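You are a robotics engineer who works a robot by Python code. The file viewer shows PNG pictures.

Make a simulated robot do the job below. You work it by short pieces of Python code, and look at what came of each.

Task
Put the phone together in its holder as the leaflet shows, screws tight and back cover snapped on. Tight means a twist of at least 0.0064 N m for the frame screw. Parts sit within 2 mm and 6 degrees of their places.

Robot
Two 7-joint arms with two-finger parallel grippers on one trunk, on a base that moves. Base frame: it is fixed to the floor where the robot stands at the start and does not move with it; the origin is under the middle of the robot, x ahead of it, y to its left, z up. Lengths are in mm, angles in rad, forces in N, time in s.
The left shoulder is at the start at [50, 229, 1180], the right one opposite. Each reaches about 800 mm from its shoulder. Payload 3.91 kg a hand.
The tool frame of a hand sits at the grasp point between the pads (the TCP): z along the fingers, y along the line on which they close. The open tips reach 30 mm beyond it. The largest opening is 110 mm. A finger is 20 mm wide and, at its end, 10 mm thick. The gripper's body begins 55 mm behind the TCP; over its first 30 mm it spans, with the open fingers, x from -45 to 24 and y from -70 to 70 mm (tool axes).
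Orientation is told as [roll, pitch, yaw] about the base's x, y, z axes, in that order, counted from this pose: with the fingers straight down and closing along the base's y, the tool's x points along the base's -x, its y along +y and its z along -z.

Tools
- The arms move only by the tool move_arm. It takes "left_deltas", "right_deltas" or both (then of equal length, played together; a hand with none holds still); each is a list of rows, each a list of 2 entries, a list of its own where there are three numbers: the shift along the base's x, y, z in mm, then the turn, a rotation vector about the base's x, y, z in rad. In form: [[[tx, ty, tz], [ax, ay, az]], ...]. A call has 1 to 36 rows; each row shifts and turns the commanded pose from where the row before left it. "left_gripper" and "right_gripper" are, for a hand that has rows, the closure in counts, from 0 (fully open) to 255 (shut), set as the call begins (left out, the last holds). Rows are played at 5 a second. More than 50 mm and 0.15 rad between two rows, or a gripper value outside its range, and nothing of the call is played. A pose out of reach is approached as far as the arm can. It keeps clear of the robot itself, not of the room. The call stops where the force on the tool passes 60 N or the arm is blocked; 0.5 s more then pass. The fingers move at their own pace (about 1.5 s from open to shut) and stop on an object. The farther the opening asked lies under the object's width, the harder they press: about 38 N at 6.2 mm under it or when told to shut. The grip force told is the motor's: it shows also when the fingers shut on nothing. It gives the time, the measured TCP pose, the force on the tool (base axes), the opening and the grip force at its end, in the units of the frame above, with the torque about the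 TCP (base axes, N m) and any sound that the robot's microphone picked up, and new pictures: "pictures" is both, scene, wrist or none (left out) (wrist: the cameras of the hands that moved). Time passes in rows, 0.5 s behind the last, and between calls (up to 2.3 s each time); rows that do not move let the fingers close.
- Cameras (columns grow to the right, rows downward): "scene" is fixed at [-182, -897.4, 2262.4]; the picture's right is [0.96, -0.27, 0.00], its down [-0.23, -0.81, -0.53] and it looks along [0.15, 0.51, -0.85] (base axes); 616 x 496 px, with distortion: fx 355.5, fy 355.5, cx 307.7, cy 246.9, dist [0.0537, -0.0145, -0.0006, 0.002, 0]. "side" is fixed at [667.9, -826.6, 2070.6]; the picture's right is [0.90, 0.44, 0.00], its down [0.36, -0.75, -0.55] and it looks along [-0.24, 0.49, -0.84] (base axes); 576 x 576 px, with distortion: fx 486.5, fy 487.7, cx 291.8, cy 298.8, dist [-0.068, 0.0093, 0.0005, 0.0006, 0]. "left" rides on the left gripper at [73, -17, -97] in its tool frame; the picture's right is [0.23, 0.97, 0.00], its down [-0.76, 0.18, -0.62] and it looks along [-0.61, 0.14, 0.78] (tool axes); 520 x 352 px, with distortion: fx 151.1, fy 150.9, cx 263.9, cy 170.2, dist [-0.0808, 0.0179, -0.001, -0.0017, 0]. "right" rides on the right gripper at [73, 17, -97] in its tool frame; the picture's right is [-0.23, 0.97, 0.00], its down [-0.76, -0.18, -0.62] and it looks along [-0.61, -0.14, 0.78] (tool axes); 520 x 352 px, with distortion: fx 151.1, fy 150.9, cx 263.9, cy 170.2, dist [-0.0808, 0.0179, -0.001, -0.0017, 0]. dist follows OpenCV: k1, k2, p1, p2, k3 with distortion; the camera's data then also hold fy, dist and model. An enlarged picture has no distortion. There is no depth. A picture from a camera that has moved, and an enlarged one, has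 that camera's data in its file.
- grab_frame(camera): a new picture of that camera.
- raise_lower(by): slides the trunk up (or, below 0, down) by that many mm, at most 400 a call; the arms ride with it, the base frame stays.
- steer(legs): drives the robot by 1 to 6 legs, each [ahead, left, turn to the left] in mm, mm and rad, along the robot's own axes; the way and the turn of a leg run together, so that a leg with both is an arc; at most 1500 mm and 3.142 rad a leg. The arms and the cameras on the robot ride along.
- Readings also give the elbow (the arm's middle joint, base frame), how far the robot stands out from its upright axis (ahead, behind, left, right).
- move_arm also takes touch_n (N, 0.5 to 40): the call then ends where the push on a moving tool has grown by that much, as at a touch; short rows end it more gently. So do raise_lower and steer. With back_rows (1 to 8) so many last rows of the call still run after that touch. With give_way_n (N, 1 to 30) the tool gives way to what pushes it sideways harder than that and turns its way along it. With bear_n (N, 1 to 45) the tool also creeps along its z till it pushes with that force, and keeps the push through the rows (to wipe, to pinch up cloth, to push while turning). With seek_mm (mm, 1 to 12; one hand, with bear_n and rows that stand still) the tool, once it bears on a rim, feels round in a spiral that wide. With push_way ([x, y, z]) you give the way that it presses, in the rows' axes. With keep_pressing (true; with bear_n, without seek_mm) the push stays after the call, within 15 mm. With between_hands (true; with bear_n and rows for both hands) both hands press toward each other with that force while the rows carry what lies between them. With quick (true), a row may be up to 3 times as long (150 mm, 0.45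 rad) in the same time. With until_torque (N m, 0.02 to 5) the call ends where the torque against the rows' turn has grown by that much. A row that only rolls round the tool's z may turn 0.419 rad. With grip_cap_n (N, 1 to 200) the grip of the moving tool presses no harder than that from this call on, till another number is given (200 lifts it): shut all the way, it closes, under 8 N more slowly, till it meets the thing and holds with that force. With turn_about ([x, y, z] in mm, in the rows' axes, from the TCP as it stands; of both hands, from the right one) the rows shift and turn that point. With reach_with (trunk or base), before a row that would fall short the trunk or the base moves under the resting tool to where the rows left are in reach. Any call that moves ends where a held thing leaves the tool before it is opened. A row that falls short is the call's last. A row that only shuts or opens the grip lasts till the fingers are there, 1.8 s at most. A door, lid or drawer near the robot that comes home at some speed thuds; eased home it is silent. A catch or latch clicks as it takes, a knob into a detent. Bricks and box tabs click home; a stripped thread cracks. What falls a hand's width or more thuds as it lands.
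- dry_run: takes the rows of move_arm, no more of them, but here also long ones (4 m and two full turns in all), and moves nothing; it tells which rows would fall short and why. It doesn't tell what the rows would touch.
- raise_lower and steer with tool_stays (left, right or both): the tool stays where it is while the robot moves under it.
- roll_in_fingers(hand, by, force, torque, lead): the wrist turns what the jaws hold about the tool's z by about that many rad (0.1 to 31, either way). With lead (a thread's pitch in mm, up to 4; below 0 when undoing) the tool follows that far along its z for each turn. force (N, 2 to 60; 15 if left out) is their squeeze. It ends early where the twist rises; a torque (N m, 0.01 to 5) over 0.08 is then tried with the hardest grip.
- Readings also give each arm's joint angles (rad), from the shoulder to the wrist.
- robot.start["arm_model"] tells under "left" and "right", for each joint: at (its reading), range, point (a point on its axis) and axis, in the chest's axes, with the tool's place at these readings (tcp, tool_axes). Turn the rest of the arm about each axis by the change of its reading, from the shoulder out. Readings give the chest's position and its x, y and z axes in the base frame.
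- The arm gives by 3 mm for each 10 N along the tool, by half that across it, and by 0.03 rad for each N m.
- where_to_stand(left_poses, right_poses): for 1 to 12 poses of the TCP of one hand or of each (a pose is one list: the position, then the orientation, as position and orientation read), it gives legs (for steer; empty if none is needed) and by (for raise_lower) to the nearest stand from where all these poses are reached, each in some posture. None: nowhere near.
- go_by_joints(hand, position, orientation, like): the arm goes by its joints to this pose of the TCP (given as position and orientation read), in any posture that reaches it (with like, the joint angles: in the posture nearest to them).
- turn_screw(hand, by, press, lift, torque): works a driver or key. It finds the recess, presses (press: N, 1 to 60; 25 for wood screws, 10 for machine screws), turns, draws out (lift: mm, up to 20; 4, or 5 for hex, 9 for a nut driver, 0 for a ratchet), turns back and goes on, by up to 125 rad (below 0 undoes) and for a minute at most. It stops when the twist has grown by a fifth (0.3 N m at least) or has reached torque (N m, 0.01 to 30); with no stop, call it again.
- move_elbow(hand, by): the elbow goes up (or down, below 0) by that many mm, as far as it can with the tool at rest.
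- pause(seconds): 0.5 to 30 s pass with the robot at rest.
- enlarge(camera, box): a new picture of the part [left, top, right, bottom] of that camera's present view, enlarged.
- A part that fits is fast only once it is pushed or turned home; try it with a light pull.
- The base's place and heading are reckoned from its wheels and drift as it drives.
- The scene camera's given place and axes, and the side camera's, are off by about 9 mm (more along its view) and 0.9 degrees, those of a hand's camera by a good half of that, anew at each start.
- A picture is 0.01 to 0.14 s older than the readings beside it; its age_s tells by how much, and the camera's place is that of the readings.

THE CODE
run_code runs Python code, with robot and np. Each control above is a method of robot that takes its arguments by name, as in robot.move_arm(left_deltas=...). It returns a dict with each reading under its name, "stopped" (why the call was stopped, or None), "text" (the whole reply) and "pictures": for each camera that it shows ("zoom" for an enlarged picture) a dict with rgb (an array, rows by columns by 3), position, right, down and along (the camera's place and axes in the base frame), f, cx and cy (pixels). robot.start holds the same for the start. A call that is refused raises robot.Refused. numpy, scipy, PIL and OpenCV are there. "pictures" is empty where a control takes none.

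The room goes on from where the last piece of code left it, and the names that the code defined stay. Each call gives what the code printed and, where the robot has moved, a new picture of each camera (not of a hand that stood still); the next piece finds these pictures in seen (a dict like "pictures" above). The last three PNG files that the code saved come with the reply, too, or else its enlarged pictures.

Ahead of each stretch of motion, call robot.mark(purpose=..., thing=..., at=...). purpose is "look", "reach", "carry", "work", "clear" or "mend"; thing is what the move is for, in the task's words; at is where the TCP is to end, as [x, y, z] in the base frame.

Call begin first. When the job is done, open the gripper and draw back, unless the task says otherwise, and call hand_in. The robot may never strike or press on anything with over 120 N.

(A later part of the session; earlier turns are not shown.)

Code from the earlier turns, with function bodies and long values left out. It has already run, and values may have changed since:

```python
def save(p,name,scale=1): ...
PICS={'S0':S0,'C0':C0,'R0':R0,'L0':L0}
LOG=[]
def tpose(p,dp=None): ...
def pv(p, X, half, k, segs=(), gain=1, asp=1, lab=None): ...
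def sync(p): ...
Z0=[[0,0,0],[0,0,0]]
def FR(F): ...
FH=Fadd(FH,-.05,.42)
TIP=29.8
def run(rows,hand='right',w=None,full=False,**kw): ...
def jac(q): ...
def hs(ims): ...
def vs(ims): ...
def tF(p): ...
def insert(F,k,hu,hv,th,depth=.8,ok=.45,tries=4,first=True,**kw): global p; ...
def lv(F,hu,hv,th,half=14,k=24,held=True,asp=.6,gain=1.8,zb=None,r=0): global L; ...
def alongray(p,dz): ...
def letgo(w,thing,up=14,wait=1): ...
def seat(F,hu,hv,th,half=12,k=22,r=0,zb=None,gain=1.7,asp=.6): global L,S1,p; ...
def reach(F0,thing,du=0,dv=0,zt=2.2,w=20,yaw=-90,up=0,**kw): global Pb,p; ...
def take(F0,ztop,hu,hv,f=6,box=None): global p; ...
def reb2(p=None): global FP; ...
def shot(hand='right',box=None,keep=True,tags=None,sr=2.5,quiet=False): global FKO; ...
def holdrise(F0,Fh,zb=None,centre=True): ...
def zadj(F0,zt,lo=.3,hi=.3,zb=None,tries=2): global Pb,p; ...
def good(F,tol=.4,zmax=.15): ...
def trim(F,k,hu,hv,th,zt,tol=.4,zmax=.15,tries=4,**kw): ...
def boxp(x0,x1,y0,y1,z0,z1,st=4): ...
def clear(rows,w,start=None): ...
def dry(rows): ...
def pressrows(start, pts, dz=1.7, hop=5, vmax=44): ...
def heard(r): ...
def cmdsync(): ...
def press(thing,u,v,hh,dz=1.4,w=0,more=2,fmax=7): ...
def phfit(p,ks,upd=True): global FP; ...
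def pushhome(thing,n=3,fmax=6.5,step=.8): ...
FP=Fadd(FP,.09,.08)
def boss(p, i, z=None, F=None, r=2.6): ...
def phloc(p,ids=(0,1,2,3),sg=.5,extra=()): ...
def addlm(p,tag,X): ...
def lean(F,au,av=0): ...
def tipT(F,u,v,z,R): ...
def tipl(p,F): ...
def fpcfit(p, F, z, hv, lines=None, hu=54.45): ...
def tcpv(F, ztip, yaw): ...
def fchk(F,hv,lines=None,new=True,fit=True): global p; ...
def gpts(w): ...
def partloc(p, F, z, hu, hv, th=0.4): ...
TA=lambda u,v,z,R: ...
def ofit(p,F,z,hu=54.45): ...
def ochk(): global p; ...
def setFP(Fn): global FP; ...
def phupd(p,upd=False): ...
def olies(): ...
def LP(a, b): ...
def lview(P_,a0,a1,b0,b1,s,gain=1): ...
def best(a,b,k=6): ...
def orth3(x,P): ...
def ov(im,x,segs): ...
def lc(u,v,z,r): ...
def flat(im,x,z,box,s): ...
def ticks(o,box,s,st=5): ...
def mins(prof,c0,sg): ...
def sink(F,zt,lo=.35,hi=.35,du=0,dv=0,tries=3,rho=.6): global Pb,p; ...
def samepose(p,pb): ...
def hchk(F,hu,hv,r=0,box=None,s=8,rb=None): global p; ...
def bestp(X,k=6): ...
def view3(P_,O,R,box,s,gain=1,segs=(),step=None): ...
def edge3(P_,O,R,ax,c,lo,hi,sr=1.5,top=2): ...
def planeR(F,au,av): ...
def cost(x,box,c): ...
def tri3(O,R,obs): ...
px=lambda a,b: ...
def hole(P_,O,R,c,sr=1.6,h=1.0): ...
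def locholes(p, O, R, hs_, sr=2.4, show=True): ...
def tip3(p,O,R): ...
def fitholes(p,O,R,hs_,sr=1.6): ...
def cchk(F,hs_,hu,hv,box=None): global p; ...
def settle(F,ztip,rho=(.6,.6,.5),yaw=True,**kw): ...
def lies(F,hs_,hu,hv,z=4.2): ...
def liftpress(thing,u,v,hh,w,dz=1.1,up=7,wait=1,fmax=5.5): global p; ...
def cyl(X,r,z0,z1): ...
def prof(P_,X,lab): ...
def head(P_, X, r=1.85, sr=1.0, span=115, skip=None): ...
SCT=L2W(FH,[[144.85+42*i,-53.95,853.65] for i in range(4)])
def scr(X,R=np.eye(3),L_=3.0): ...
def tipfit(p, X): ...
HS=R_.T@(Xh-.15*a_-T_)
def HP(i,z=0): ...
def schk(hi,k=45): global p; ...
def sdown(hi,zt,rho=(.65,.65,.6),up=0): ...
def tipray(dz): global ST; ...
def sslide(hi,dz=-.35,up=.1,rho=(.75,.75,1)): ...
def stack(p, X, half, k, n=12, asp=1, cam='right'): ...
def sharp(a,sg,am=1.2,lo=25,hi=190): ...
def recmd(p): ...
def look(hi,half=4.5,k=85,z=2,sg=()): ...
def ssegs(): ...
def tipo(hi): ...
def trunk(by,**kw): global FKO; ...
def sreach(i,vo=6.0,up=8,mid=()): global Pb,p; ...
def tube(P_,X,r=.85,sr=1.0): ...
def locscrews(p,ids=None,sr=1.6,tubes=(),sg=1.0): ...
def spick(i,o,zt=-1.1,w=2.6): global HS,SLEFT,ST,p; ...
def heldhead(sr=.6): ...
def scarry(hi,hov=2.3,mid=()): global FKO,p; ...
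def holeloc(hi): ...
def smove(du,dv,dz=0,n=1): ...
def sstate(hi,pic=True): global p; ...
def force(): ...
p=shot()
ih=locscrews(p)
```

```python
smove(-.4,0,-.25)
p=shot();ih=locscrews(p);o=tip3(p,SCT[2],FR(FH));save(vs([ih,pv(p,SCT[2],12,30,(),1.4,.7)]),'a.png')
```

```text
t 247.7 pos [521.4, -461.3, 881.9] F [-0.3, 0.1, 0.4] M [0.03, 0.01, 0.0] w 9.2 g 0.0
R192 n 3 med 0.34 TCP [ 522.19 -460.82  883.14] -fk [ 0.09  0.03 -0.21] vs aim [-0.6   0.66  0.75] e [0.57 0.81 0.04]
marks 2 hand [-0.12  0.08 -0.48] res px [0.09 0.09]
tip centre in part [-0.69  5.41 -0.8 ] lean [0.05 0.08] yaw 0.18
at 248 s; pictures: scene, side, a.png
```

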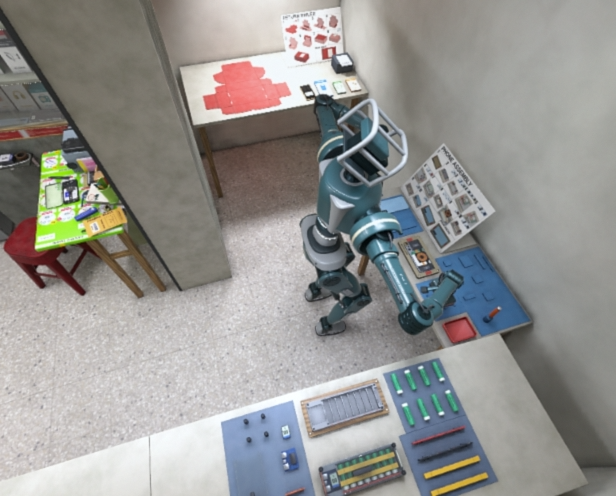

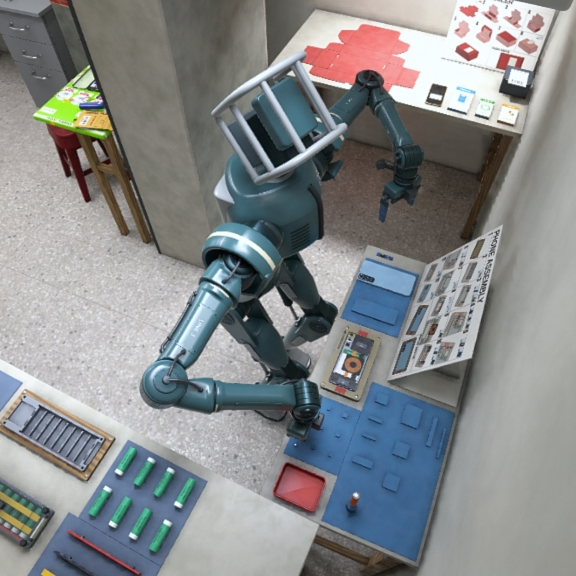

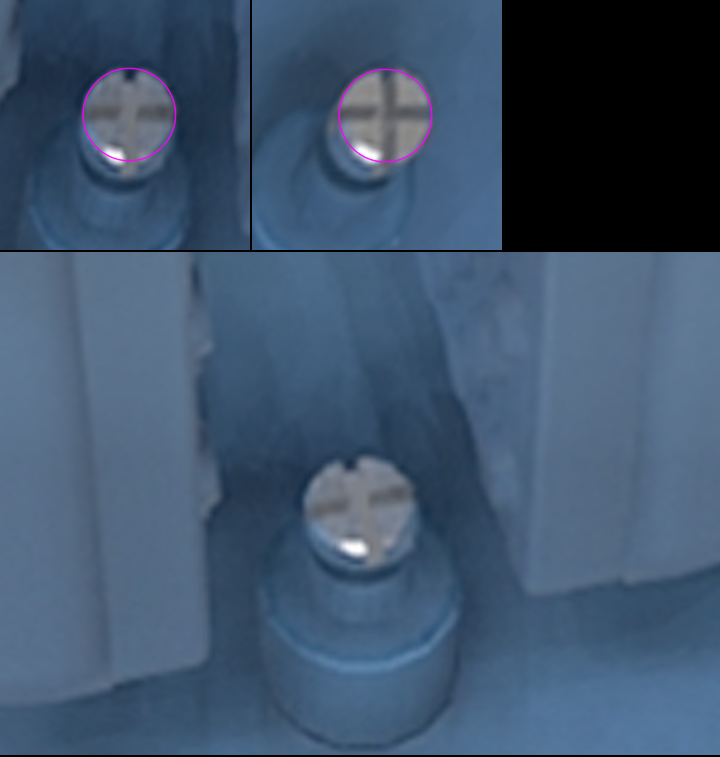

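```python
smove(.35,.3,-.1)
p=shot();ih=locscrews(p);o=tip3(p,SCT[2],FR(FH));save(vs([ih,pv(p,SCT[2],12,30,(),1.4,.7)]),'a.png')
```

```text
t 248.4 pos [521.4, -462.4, 881.6] F [0.0, 0.9, -0.1] M [0.0, 0.01, 0.02] w 9.2 g 0.0
R193 n 3 med 0.40 TCP [ 522.75 -462.12  883.24] -fk [0.33 0.01 0.16] vs aim [ 0.37 -1.05  0.68] e [ 0.82 -0.16  0.24]
marks 2 hand [ 0.04  0.17 -0.36] res px [0.12 0.13]
tip centre in part [ 0.52  6.05 -0.57] lean [-0.    0.14] yaw 0.17
at 248 s; pictures: scene, side, a.png
```

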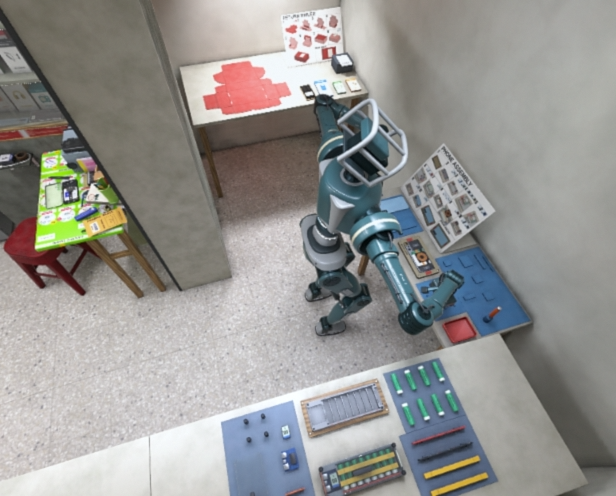

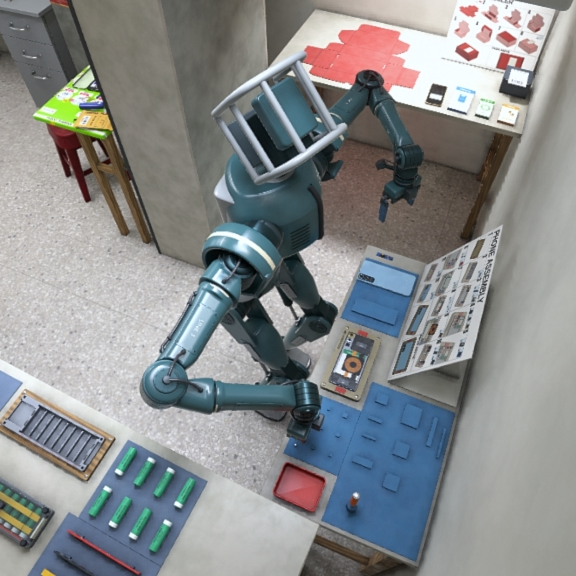

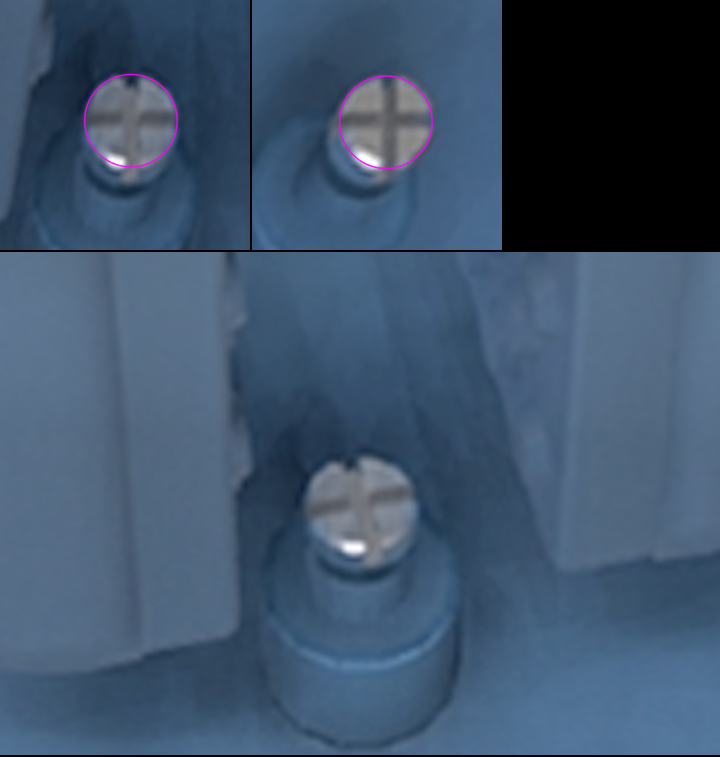

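```python
spick(2,o)
heldhead()
```

```text
t 249.0 pos [522.0, -463.3, 881.6] F [0.0, 0.0, 0.3] M [-0.03, -0.01, -0.02] w 9.2 g 0.1
R194 n 3 med 1.87 TCP [ 522.91 -462.04  881.56] -fk [ 0.16 -0.34 -0.36] vs aim [ 0.53 -0.97 -0.46] e [ 0.98 -0.08 -0.91]
marks 4 hand [-0.07  0.03  0.1 ] res px [0.27 0.13 0.25 0.07]
tip centre in part [ 0.61  6.13 -1.79] lean [0.06 0.09] yaw 0.17
head in tool [ 6.13  0.05 28.  ]
t 249.6 pos [522.0, -463.4, 881.5] F [0.12, -0.28, 0.2] M [-0.04, -0.01, 0.01] w 3.3 g 4.8
t 250.2 pos [522.6, -462.0, 888.0] F [0.2, 0.7, -0.3] M [0.0, 0.0, 0.02] w 3.3 g 4.5
R195 n 1 med -1.00 TCP [ 523.03 -461.68  890.56] -fk [0. 0. 0.] vs aim [0.19 0.33 2.9 ] e [1.1  0.28 2.09]
marks 3 hand [-0.12 -0.46 -2.88] res px [0.31 0.29 0.06]
head shift in hand [ 0.68  0.01 -0.  ] 0.44
at 250 s; pictures: scene, right, left, side, a.png
```

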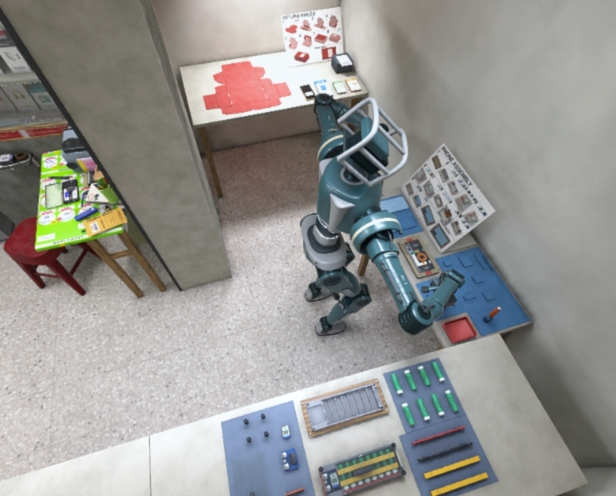

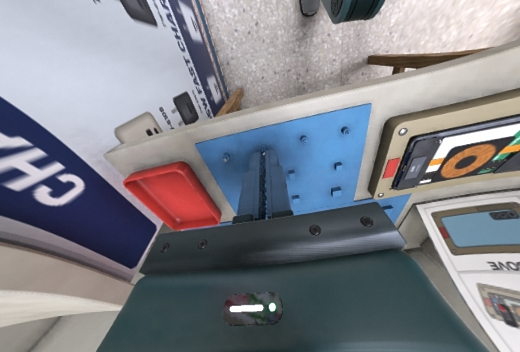

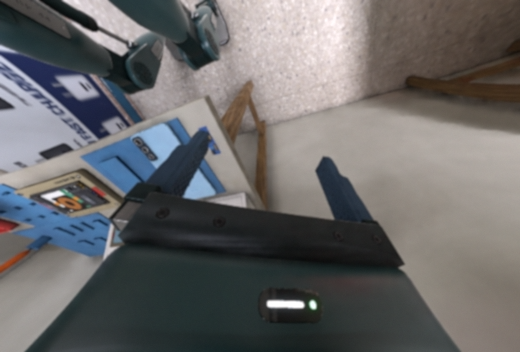

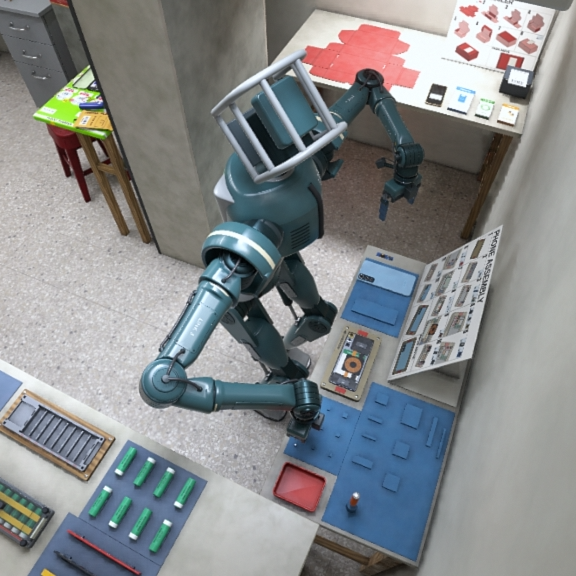

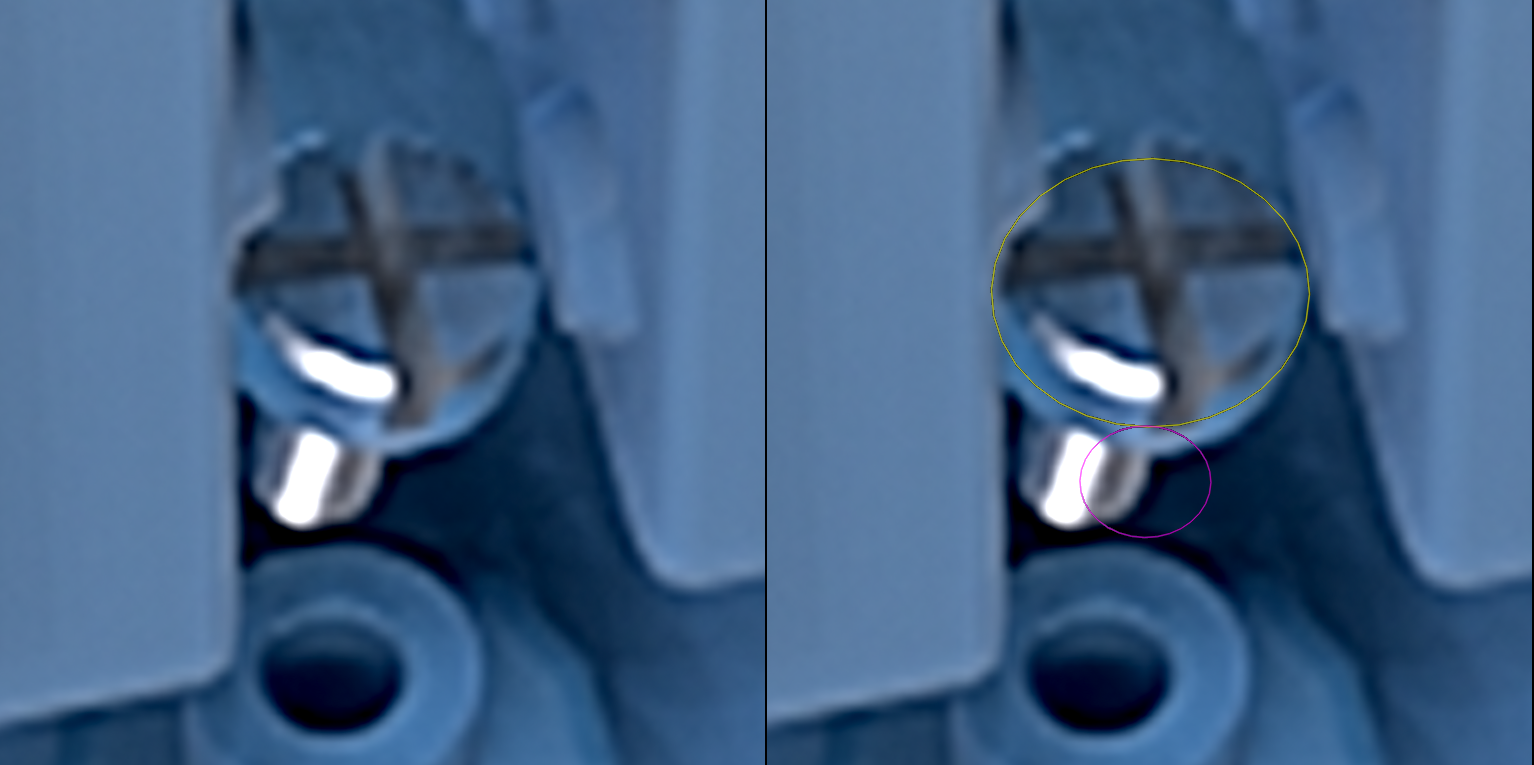

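```python
def smodel(H,ax,col=(255,255,0)):
    ax=np.array(ax,float);ax/=np.linalg.norm(ax);a=np.cross(ax,[0,1,0.1]);a/=np.linalg.norm(a);b=np.cross(ax,a);t=np.linspace(0,2*np.pi,41)
    c=lambda s,r:H+s*ax+r*(np.cos(t)[:,None]*a+np.sin(t)[:,None]*b)
    return [(c(0,1.85),col),(c(1.2,1.9),(0,255,0)),(c(4.2,.78),(255,0,255))]
def slook(H,ax,X=None,half=4.5,k=85,sg=(),a=None):
    X=H+np.array([0,0,-2]) if X is None else X
    a=stack(p,X,half,k,10) if a is None else a
    im=sharp(a,k*.16,1.0,15,200).astype(np.uint8);o_=pv(p,X,half,k,smodel(H,ax)+list(sg));b=pv(p,X,half,k);m=np.abs(o_.astype(int)-b).sum(2)>25;im2=im.copy();im2[m]=o_[m];return hs([im,im2]),a
T_,R_=tpose(p);H=T_+R_@(HS+[-.2,.12,-.1]);ax=FR(FH)@[-np.sin(.21),0,-np.cos(.21)]
im,a0=slook(H,ax);save(im,'a.png')
print(robot.grab_frame(camera='right')['text'][:200])
```

```text
taken
at 250 s; pictures: a.png
```

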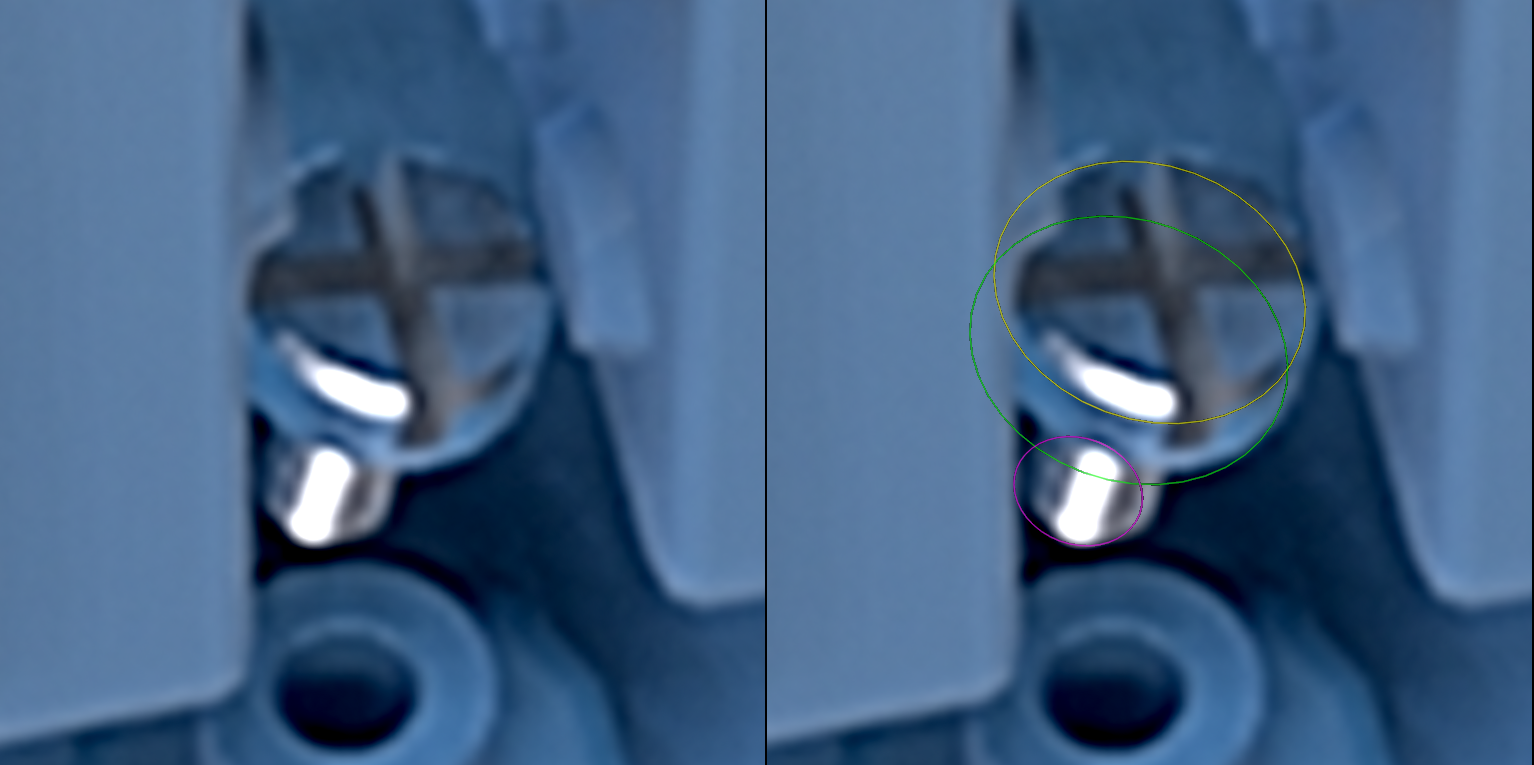

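```python
HS=np.array([5.8,-.05,27.9]);ST=np.array([5.93,.79,32.0])
recmd(p);hi=0
o=scarry(hi,hov=2.6)
```

```text
t 253.5 pos [592.4, -153.4, 898.4] F [0.7, -0.1, -0.3] M [-0.01, -0.02, -0.01] w 3.3 g 4.5
R196 n 39 med 0.29 TCP [ 593.29 -153.64  898.06] -fk [-0.39  0.56 -1.77] vs aim [ 0.54 -0.66  1.24] e [1.29 0.59 0.54]
head shift in hand [ 0.5 -0.2 -0. ] 0.26
tip vs hole [0.77 0.54 3.83]
at 254 s; pictures: scene, right, side, a.png
```

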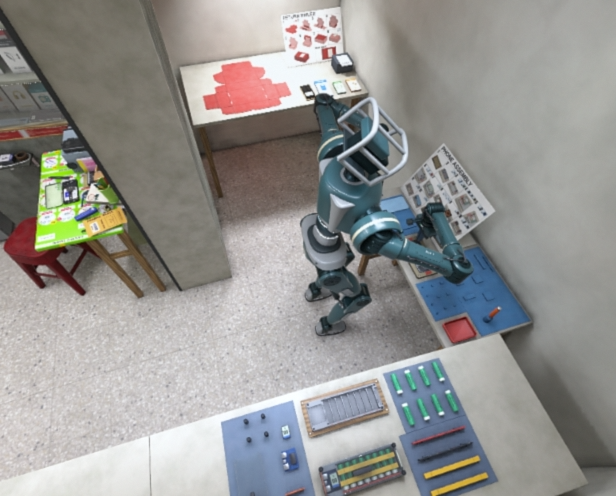

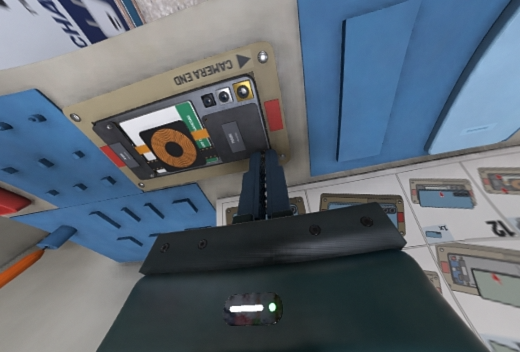

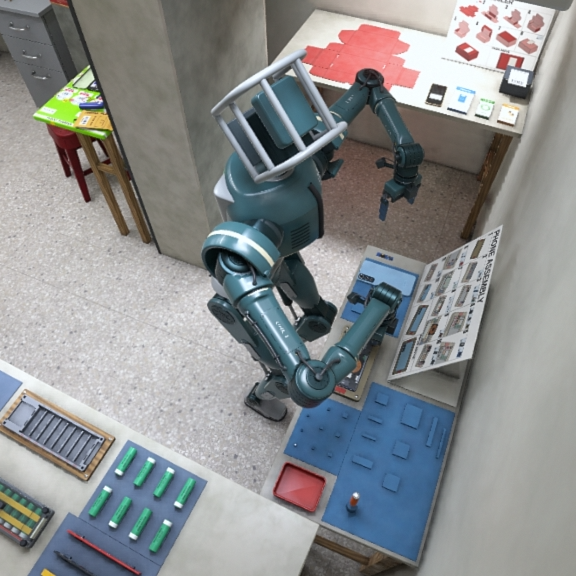

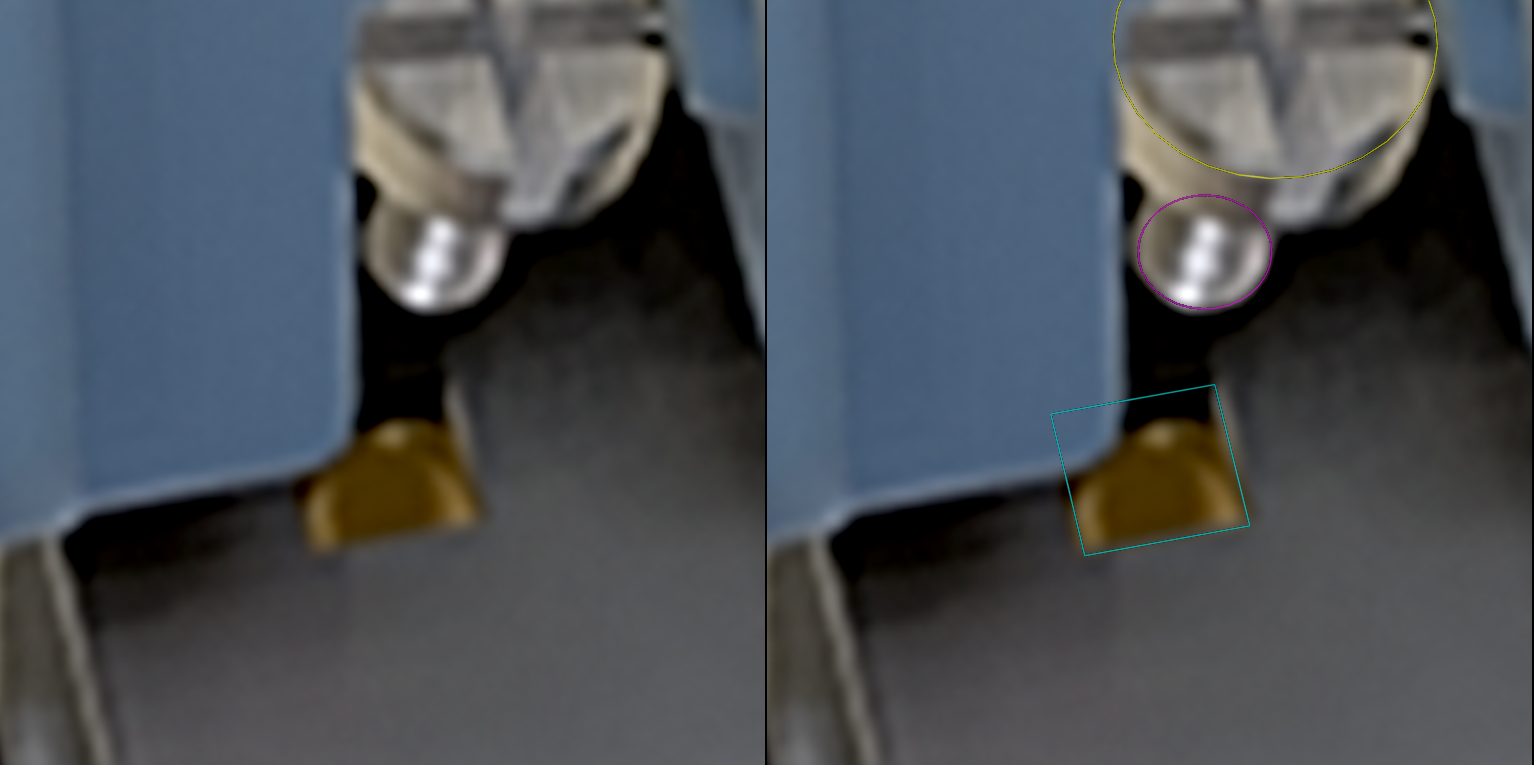

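```python
def smove1(du,dv,dz=0):
    d=FR(FP)@[du,dv,dz];sync(p);return run([[d.tolist(),[0,0,0]],Z0])
SM=[]
def sfix(du,dv,dz):
    o0=tipo(hi);smove1(du,dv,dz);o=sstate(hi);SM.append(([du,dv,dz],o-o0));print('asked',SM[-1]);return o
o=sfix(-.7,-.45,-1.6)
```

```text
tip vs hole [0.77 0.54 3.83]
t 254.0 pos [593.1, -153.3, 896.7] F [-0.1, -0.1, 0.0] M [-0.04, -0.01, 0.02] w 3.3 g 4.4
R197 n 38 med 0.25 TCP [ 592.63 -152.56  895.96] -fk [-0.5  -0.49 -0.53] vs aim [-0.17  0.4  -0.51] e [1.11 0.99 0.03]
hole seen [-0.22 -0.38] 0.19
tip vs hole [-0.35 -0.05  1.72]
asked ([-0.7, -0.45, -1.6], array([-1.12, -0.59, -2.11]))
at 254 s; pictures: scene, side, a.png
```

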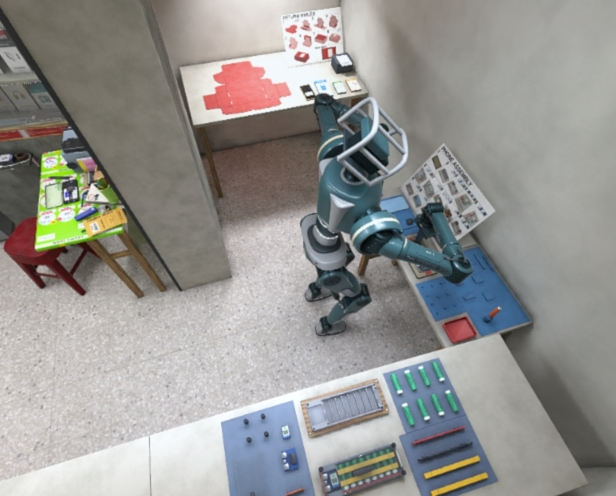

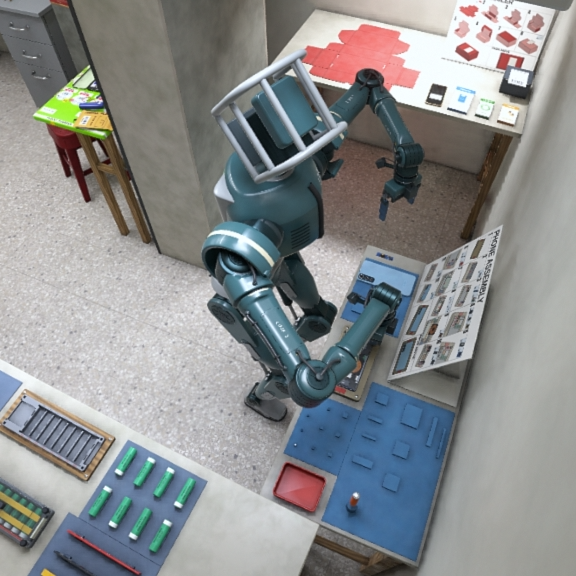

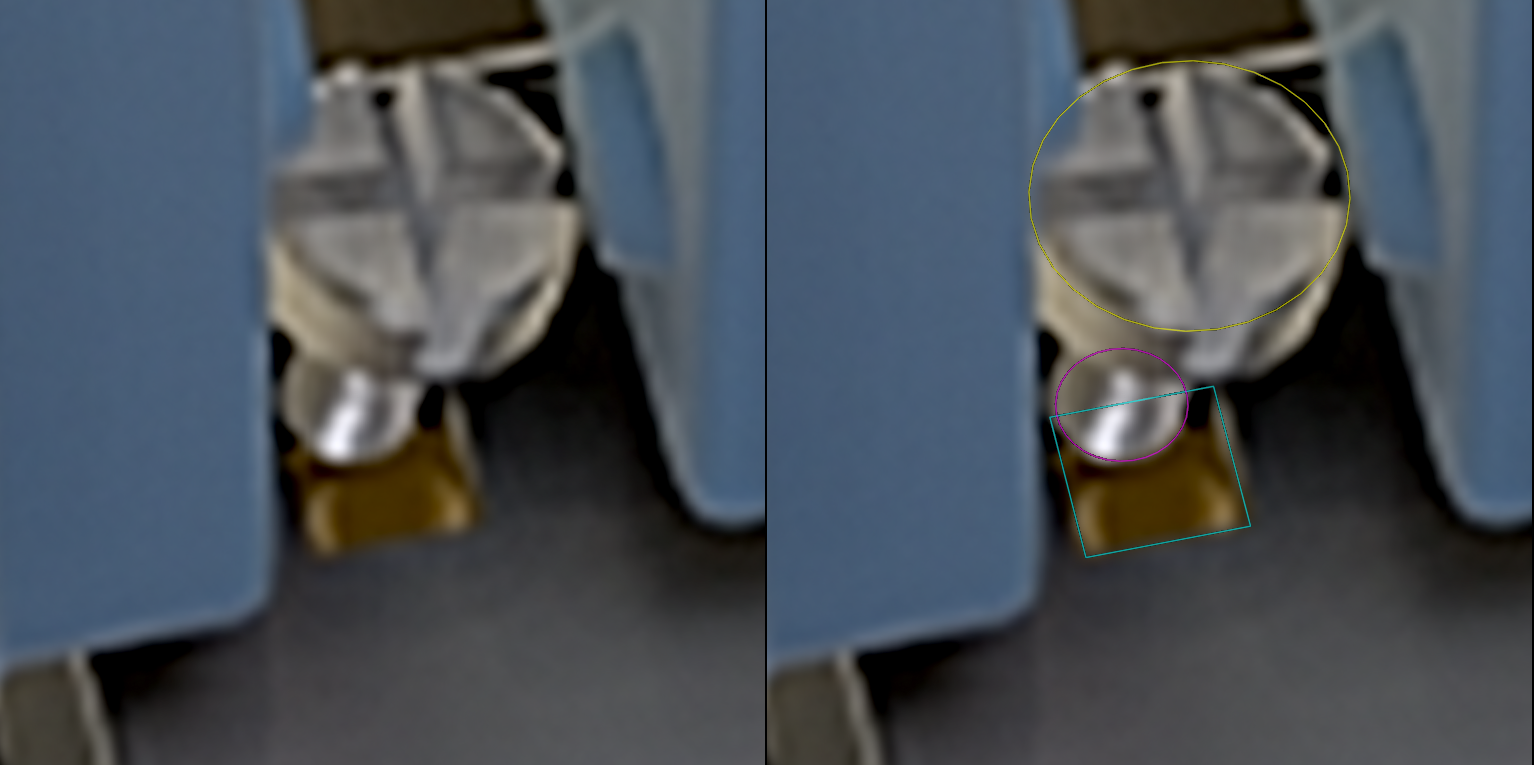

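```python
o=sfix(.13,0,0)
```

```text
tip vs hole [-0.35 -0.05  1.72]
t 254.5 pos [593.1, -153.2, 896.7] F [0.0, 0.2, -0.2] M [0.01, 0.0, 0.0] w 3.3 g 4.5
R198 n 38 med 0.26 TCP [ 592.55 -152.53  895.99] -fk [-0.33 -0.21 -0.23] vs aim [-0.09  0.17  0.03] e [1.03 1.16 0.06]
hole seen [-0.09  0.21] 0.19
tip vs hole [-0.4  -0.13  1.75]
asked ([0.13, 0, 0], array([-0.05, -0.08,  0.03]))
at 255 s; pictures: scene, side, a.png
```

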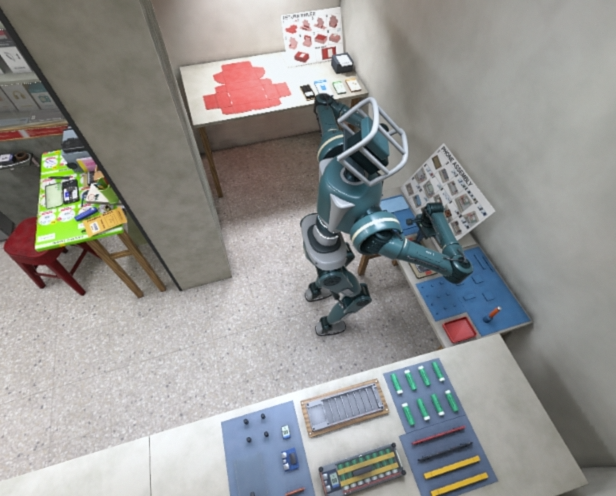

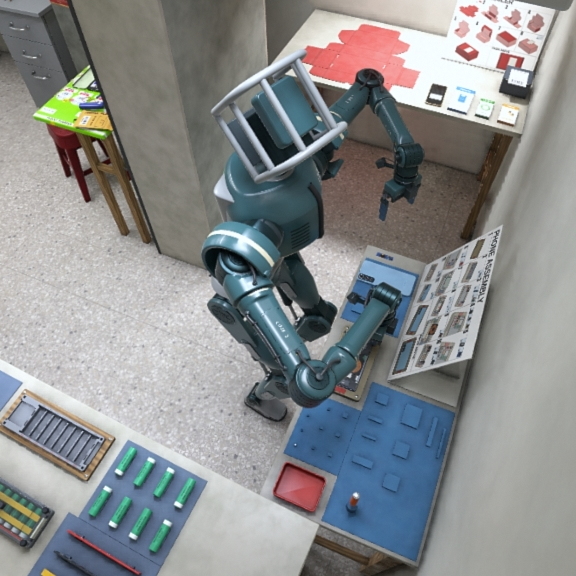

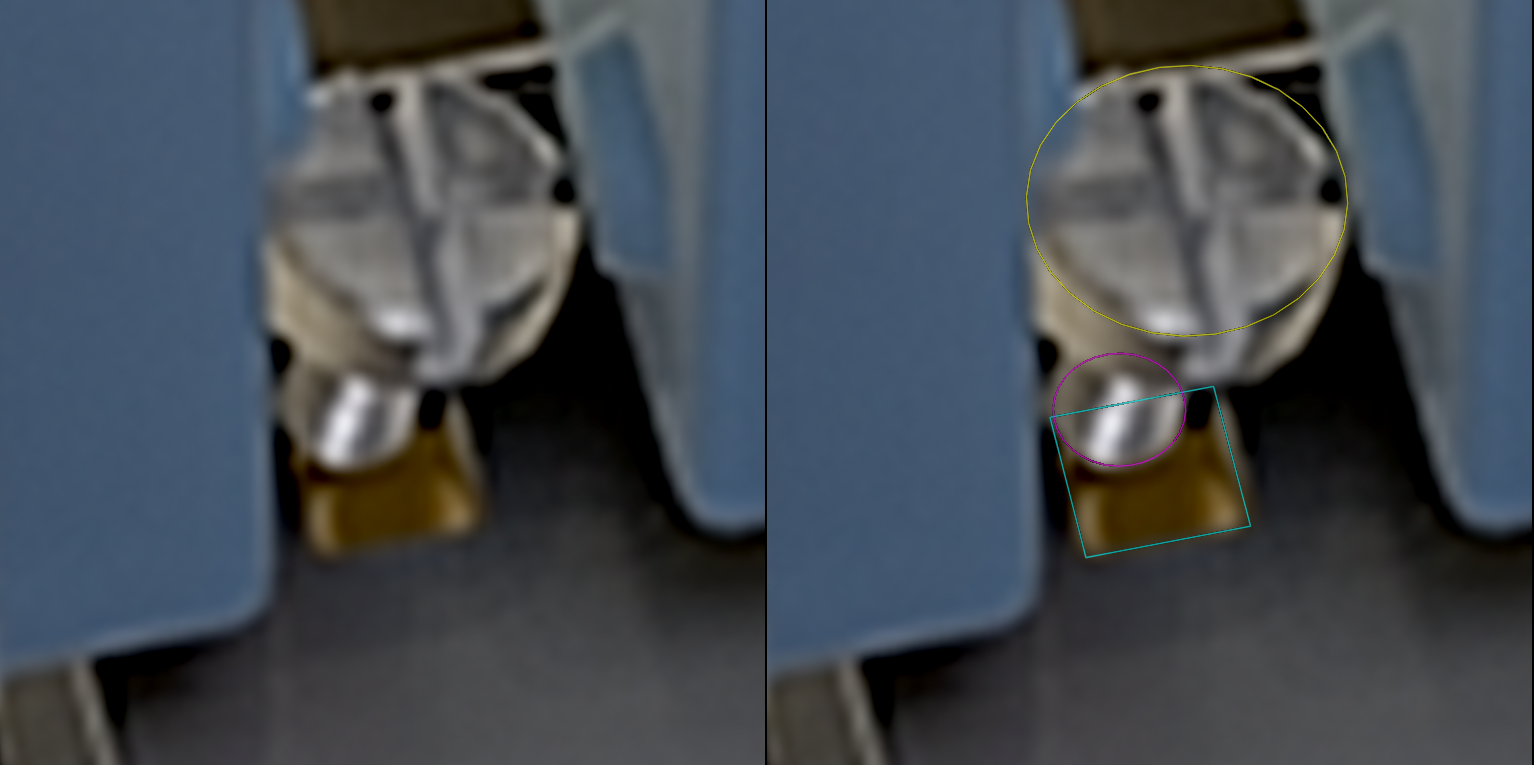

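```python
def creep(du,dv,dz=0,st=.12):
    d=FR(FP)@[du,dv,dz];n=int(np.ceil(np.linalg.norm(d)/st));sync(p);return run([[(d/n).tolist(),[0,0,0]]]*n+[Z0])
def cfix(du,dv,dz=0,st=.12):
    o0=tipo(hi);creep(du,dv,dz,st);o=sstate(hi);SM.append(([du,dv,dz],o-o0));print('asked',SM[-1]);return o
o=cfix(.23,.05)
```

```text
tip vs hole [-0.4  -0.13  1.75]
t 255.2 pos [590.8, -153.3, 894.6] F [0.1, 0.2, 0.5] M [0.01, -0.02, 0.04] w 3.3 g 4.9
R199 n 38 med 0.22 TCP [ 592.6  -152.58  895.05] -fk [ 0.37 -0.69 -0.16] vs aim [-0.01  0.18 -0.94] e [ 1.02  1.33 -0.88]
hole seen [-0.11 -0.16] 0.2
tip vs hole [-0.35 -0.09  0.81]
asked ([0.23, 0.05, 0], array([ 0.05,  0.05, -0.94]))
at 255 s; pictures: scene, side, a.png
```

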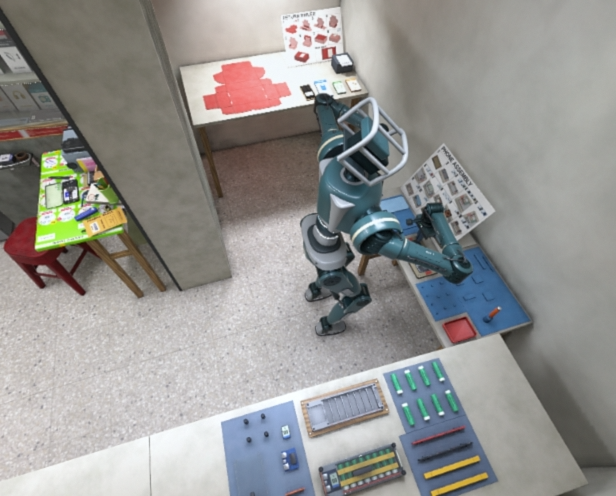

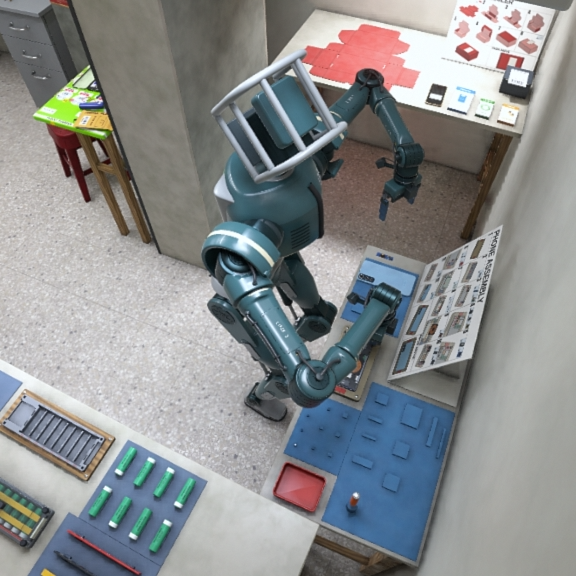

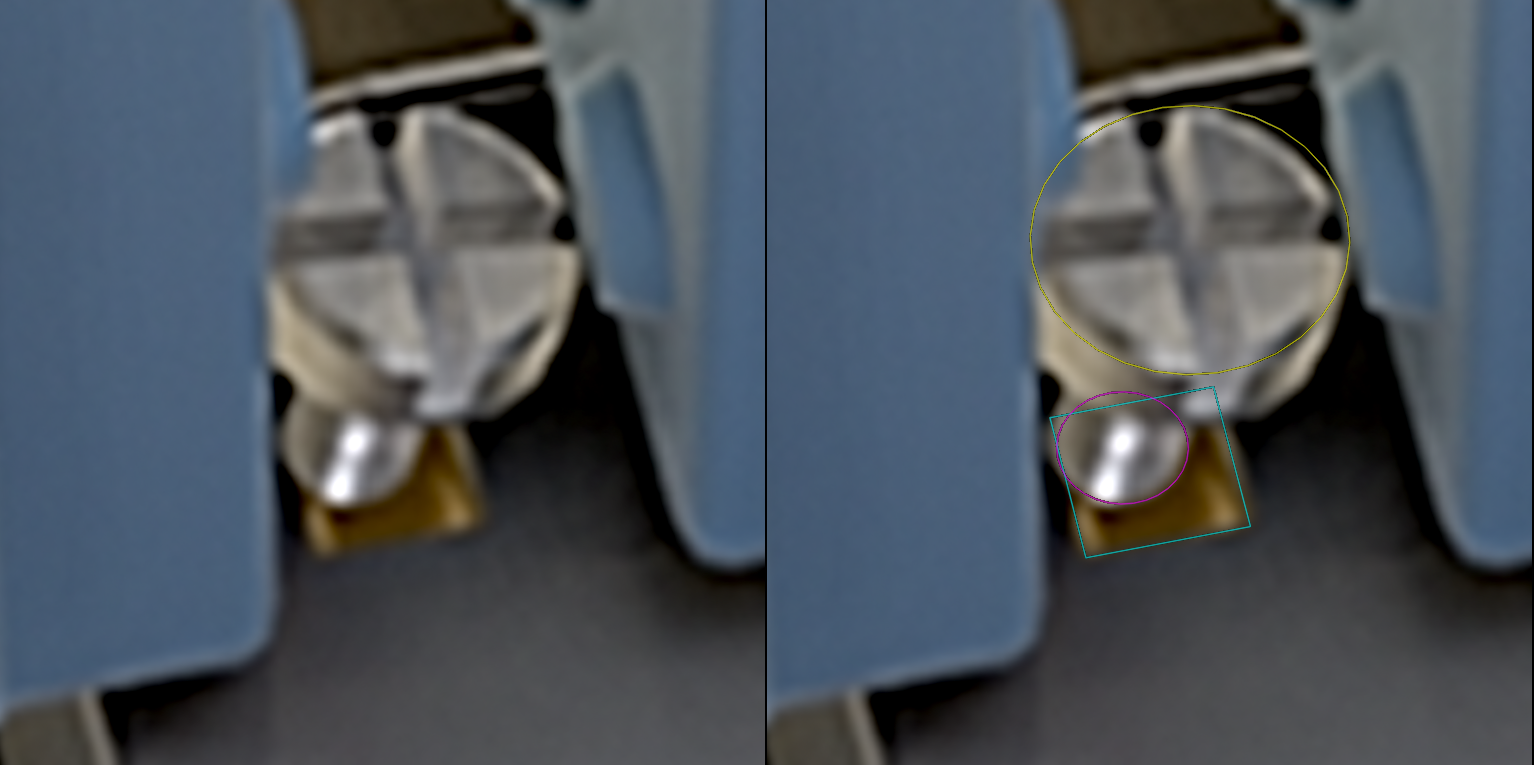

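```python
o=sfix(.3,.1,.6)
```

```text
tip vs hole [-0.35 -0.09  0.81]
t 255.7 pos [592.1, -153.6, 895.5] F [0.6, -0.5, 0.2] M [0.02, 0.02, 0.0] w 3.3 g 4.1
R200 n 38 med 0.24 TCP [ 592.51 -152.43  895.91] -fk [-0.26 -0.05 -0.15] vs aim [-0.21  0.44  0.27] e [ 0.81  1.78 -0.62]
hole seen [-0.12  0.2 ] 0.23
tip vs hole [-0.5  -0.17  1.67]
asked ([0.3, 0.1, 0.6], array([-0.15, -0.08,  0.87]))
at 256 s; pictures: scene, side, a.png
```

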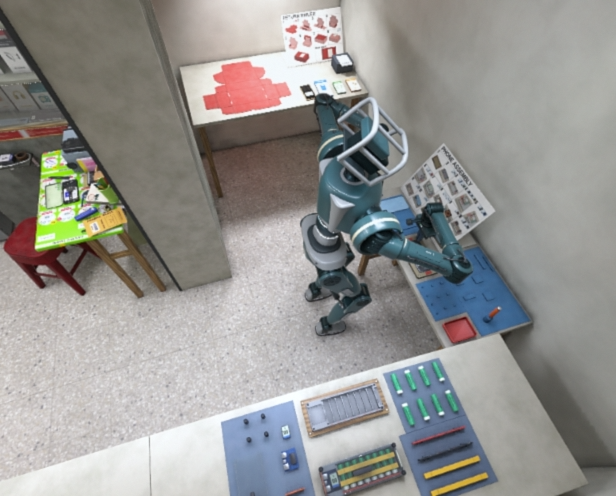

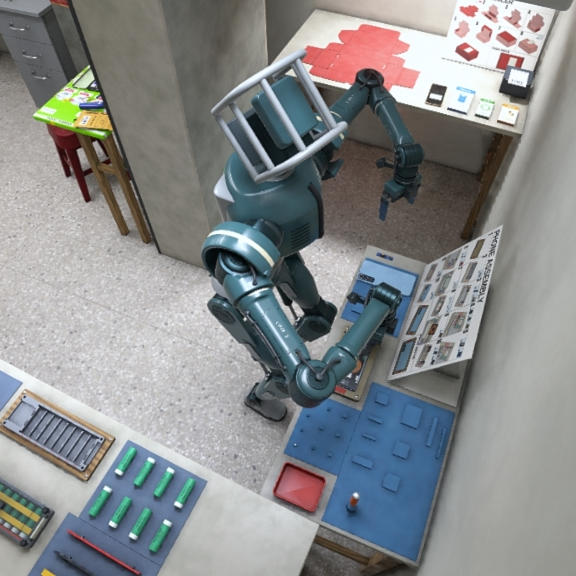

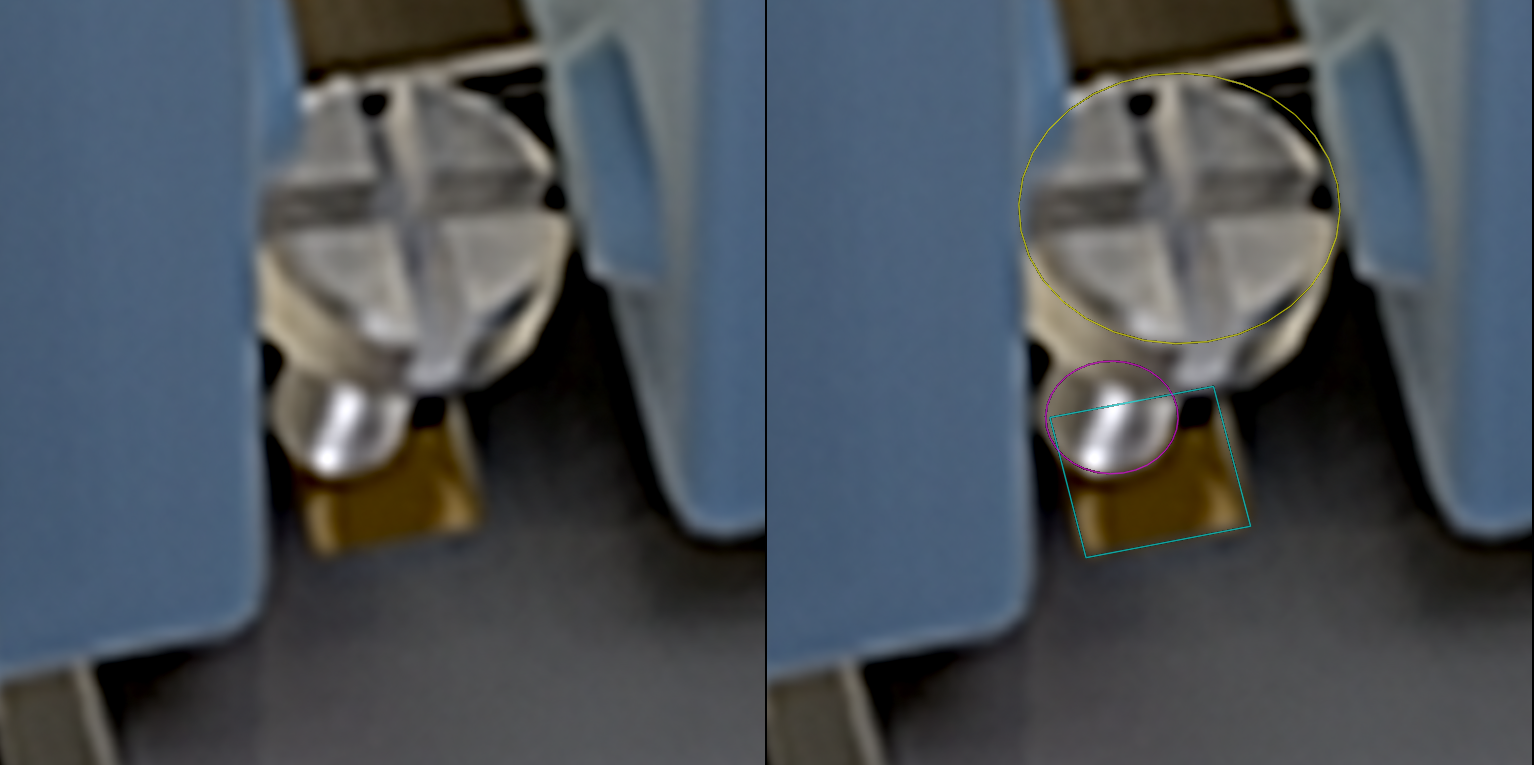

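```python
o=sfix(.27,.12,-.15)
```

```text
tip vs hole [-0.5  -0.17  1.67]
t 256.2 pos [592.2, -153.7, 895.6] F [-0.2, 1.6, 0.2] M [-0.02, 0.0, -0.06] w 3.3 g 4.8
R201 n 38 med 0.26 TCP [ 592.57 -152.51  896.01] -fk [-0.2   0.29  0.06] vs aim [-0.07  0.18  0.25] e [ 0.74  1.96 -0.37]
hole seen [-0.22 -0.33] 0.21
tip vs hole [-0.42 -0.11  1.77]
asked ([0.27, 0.12, -0.15], array([0.08, 0.06, 0.1 ]))
at 256 s; pictures: scene, side, a.png
```

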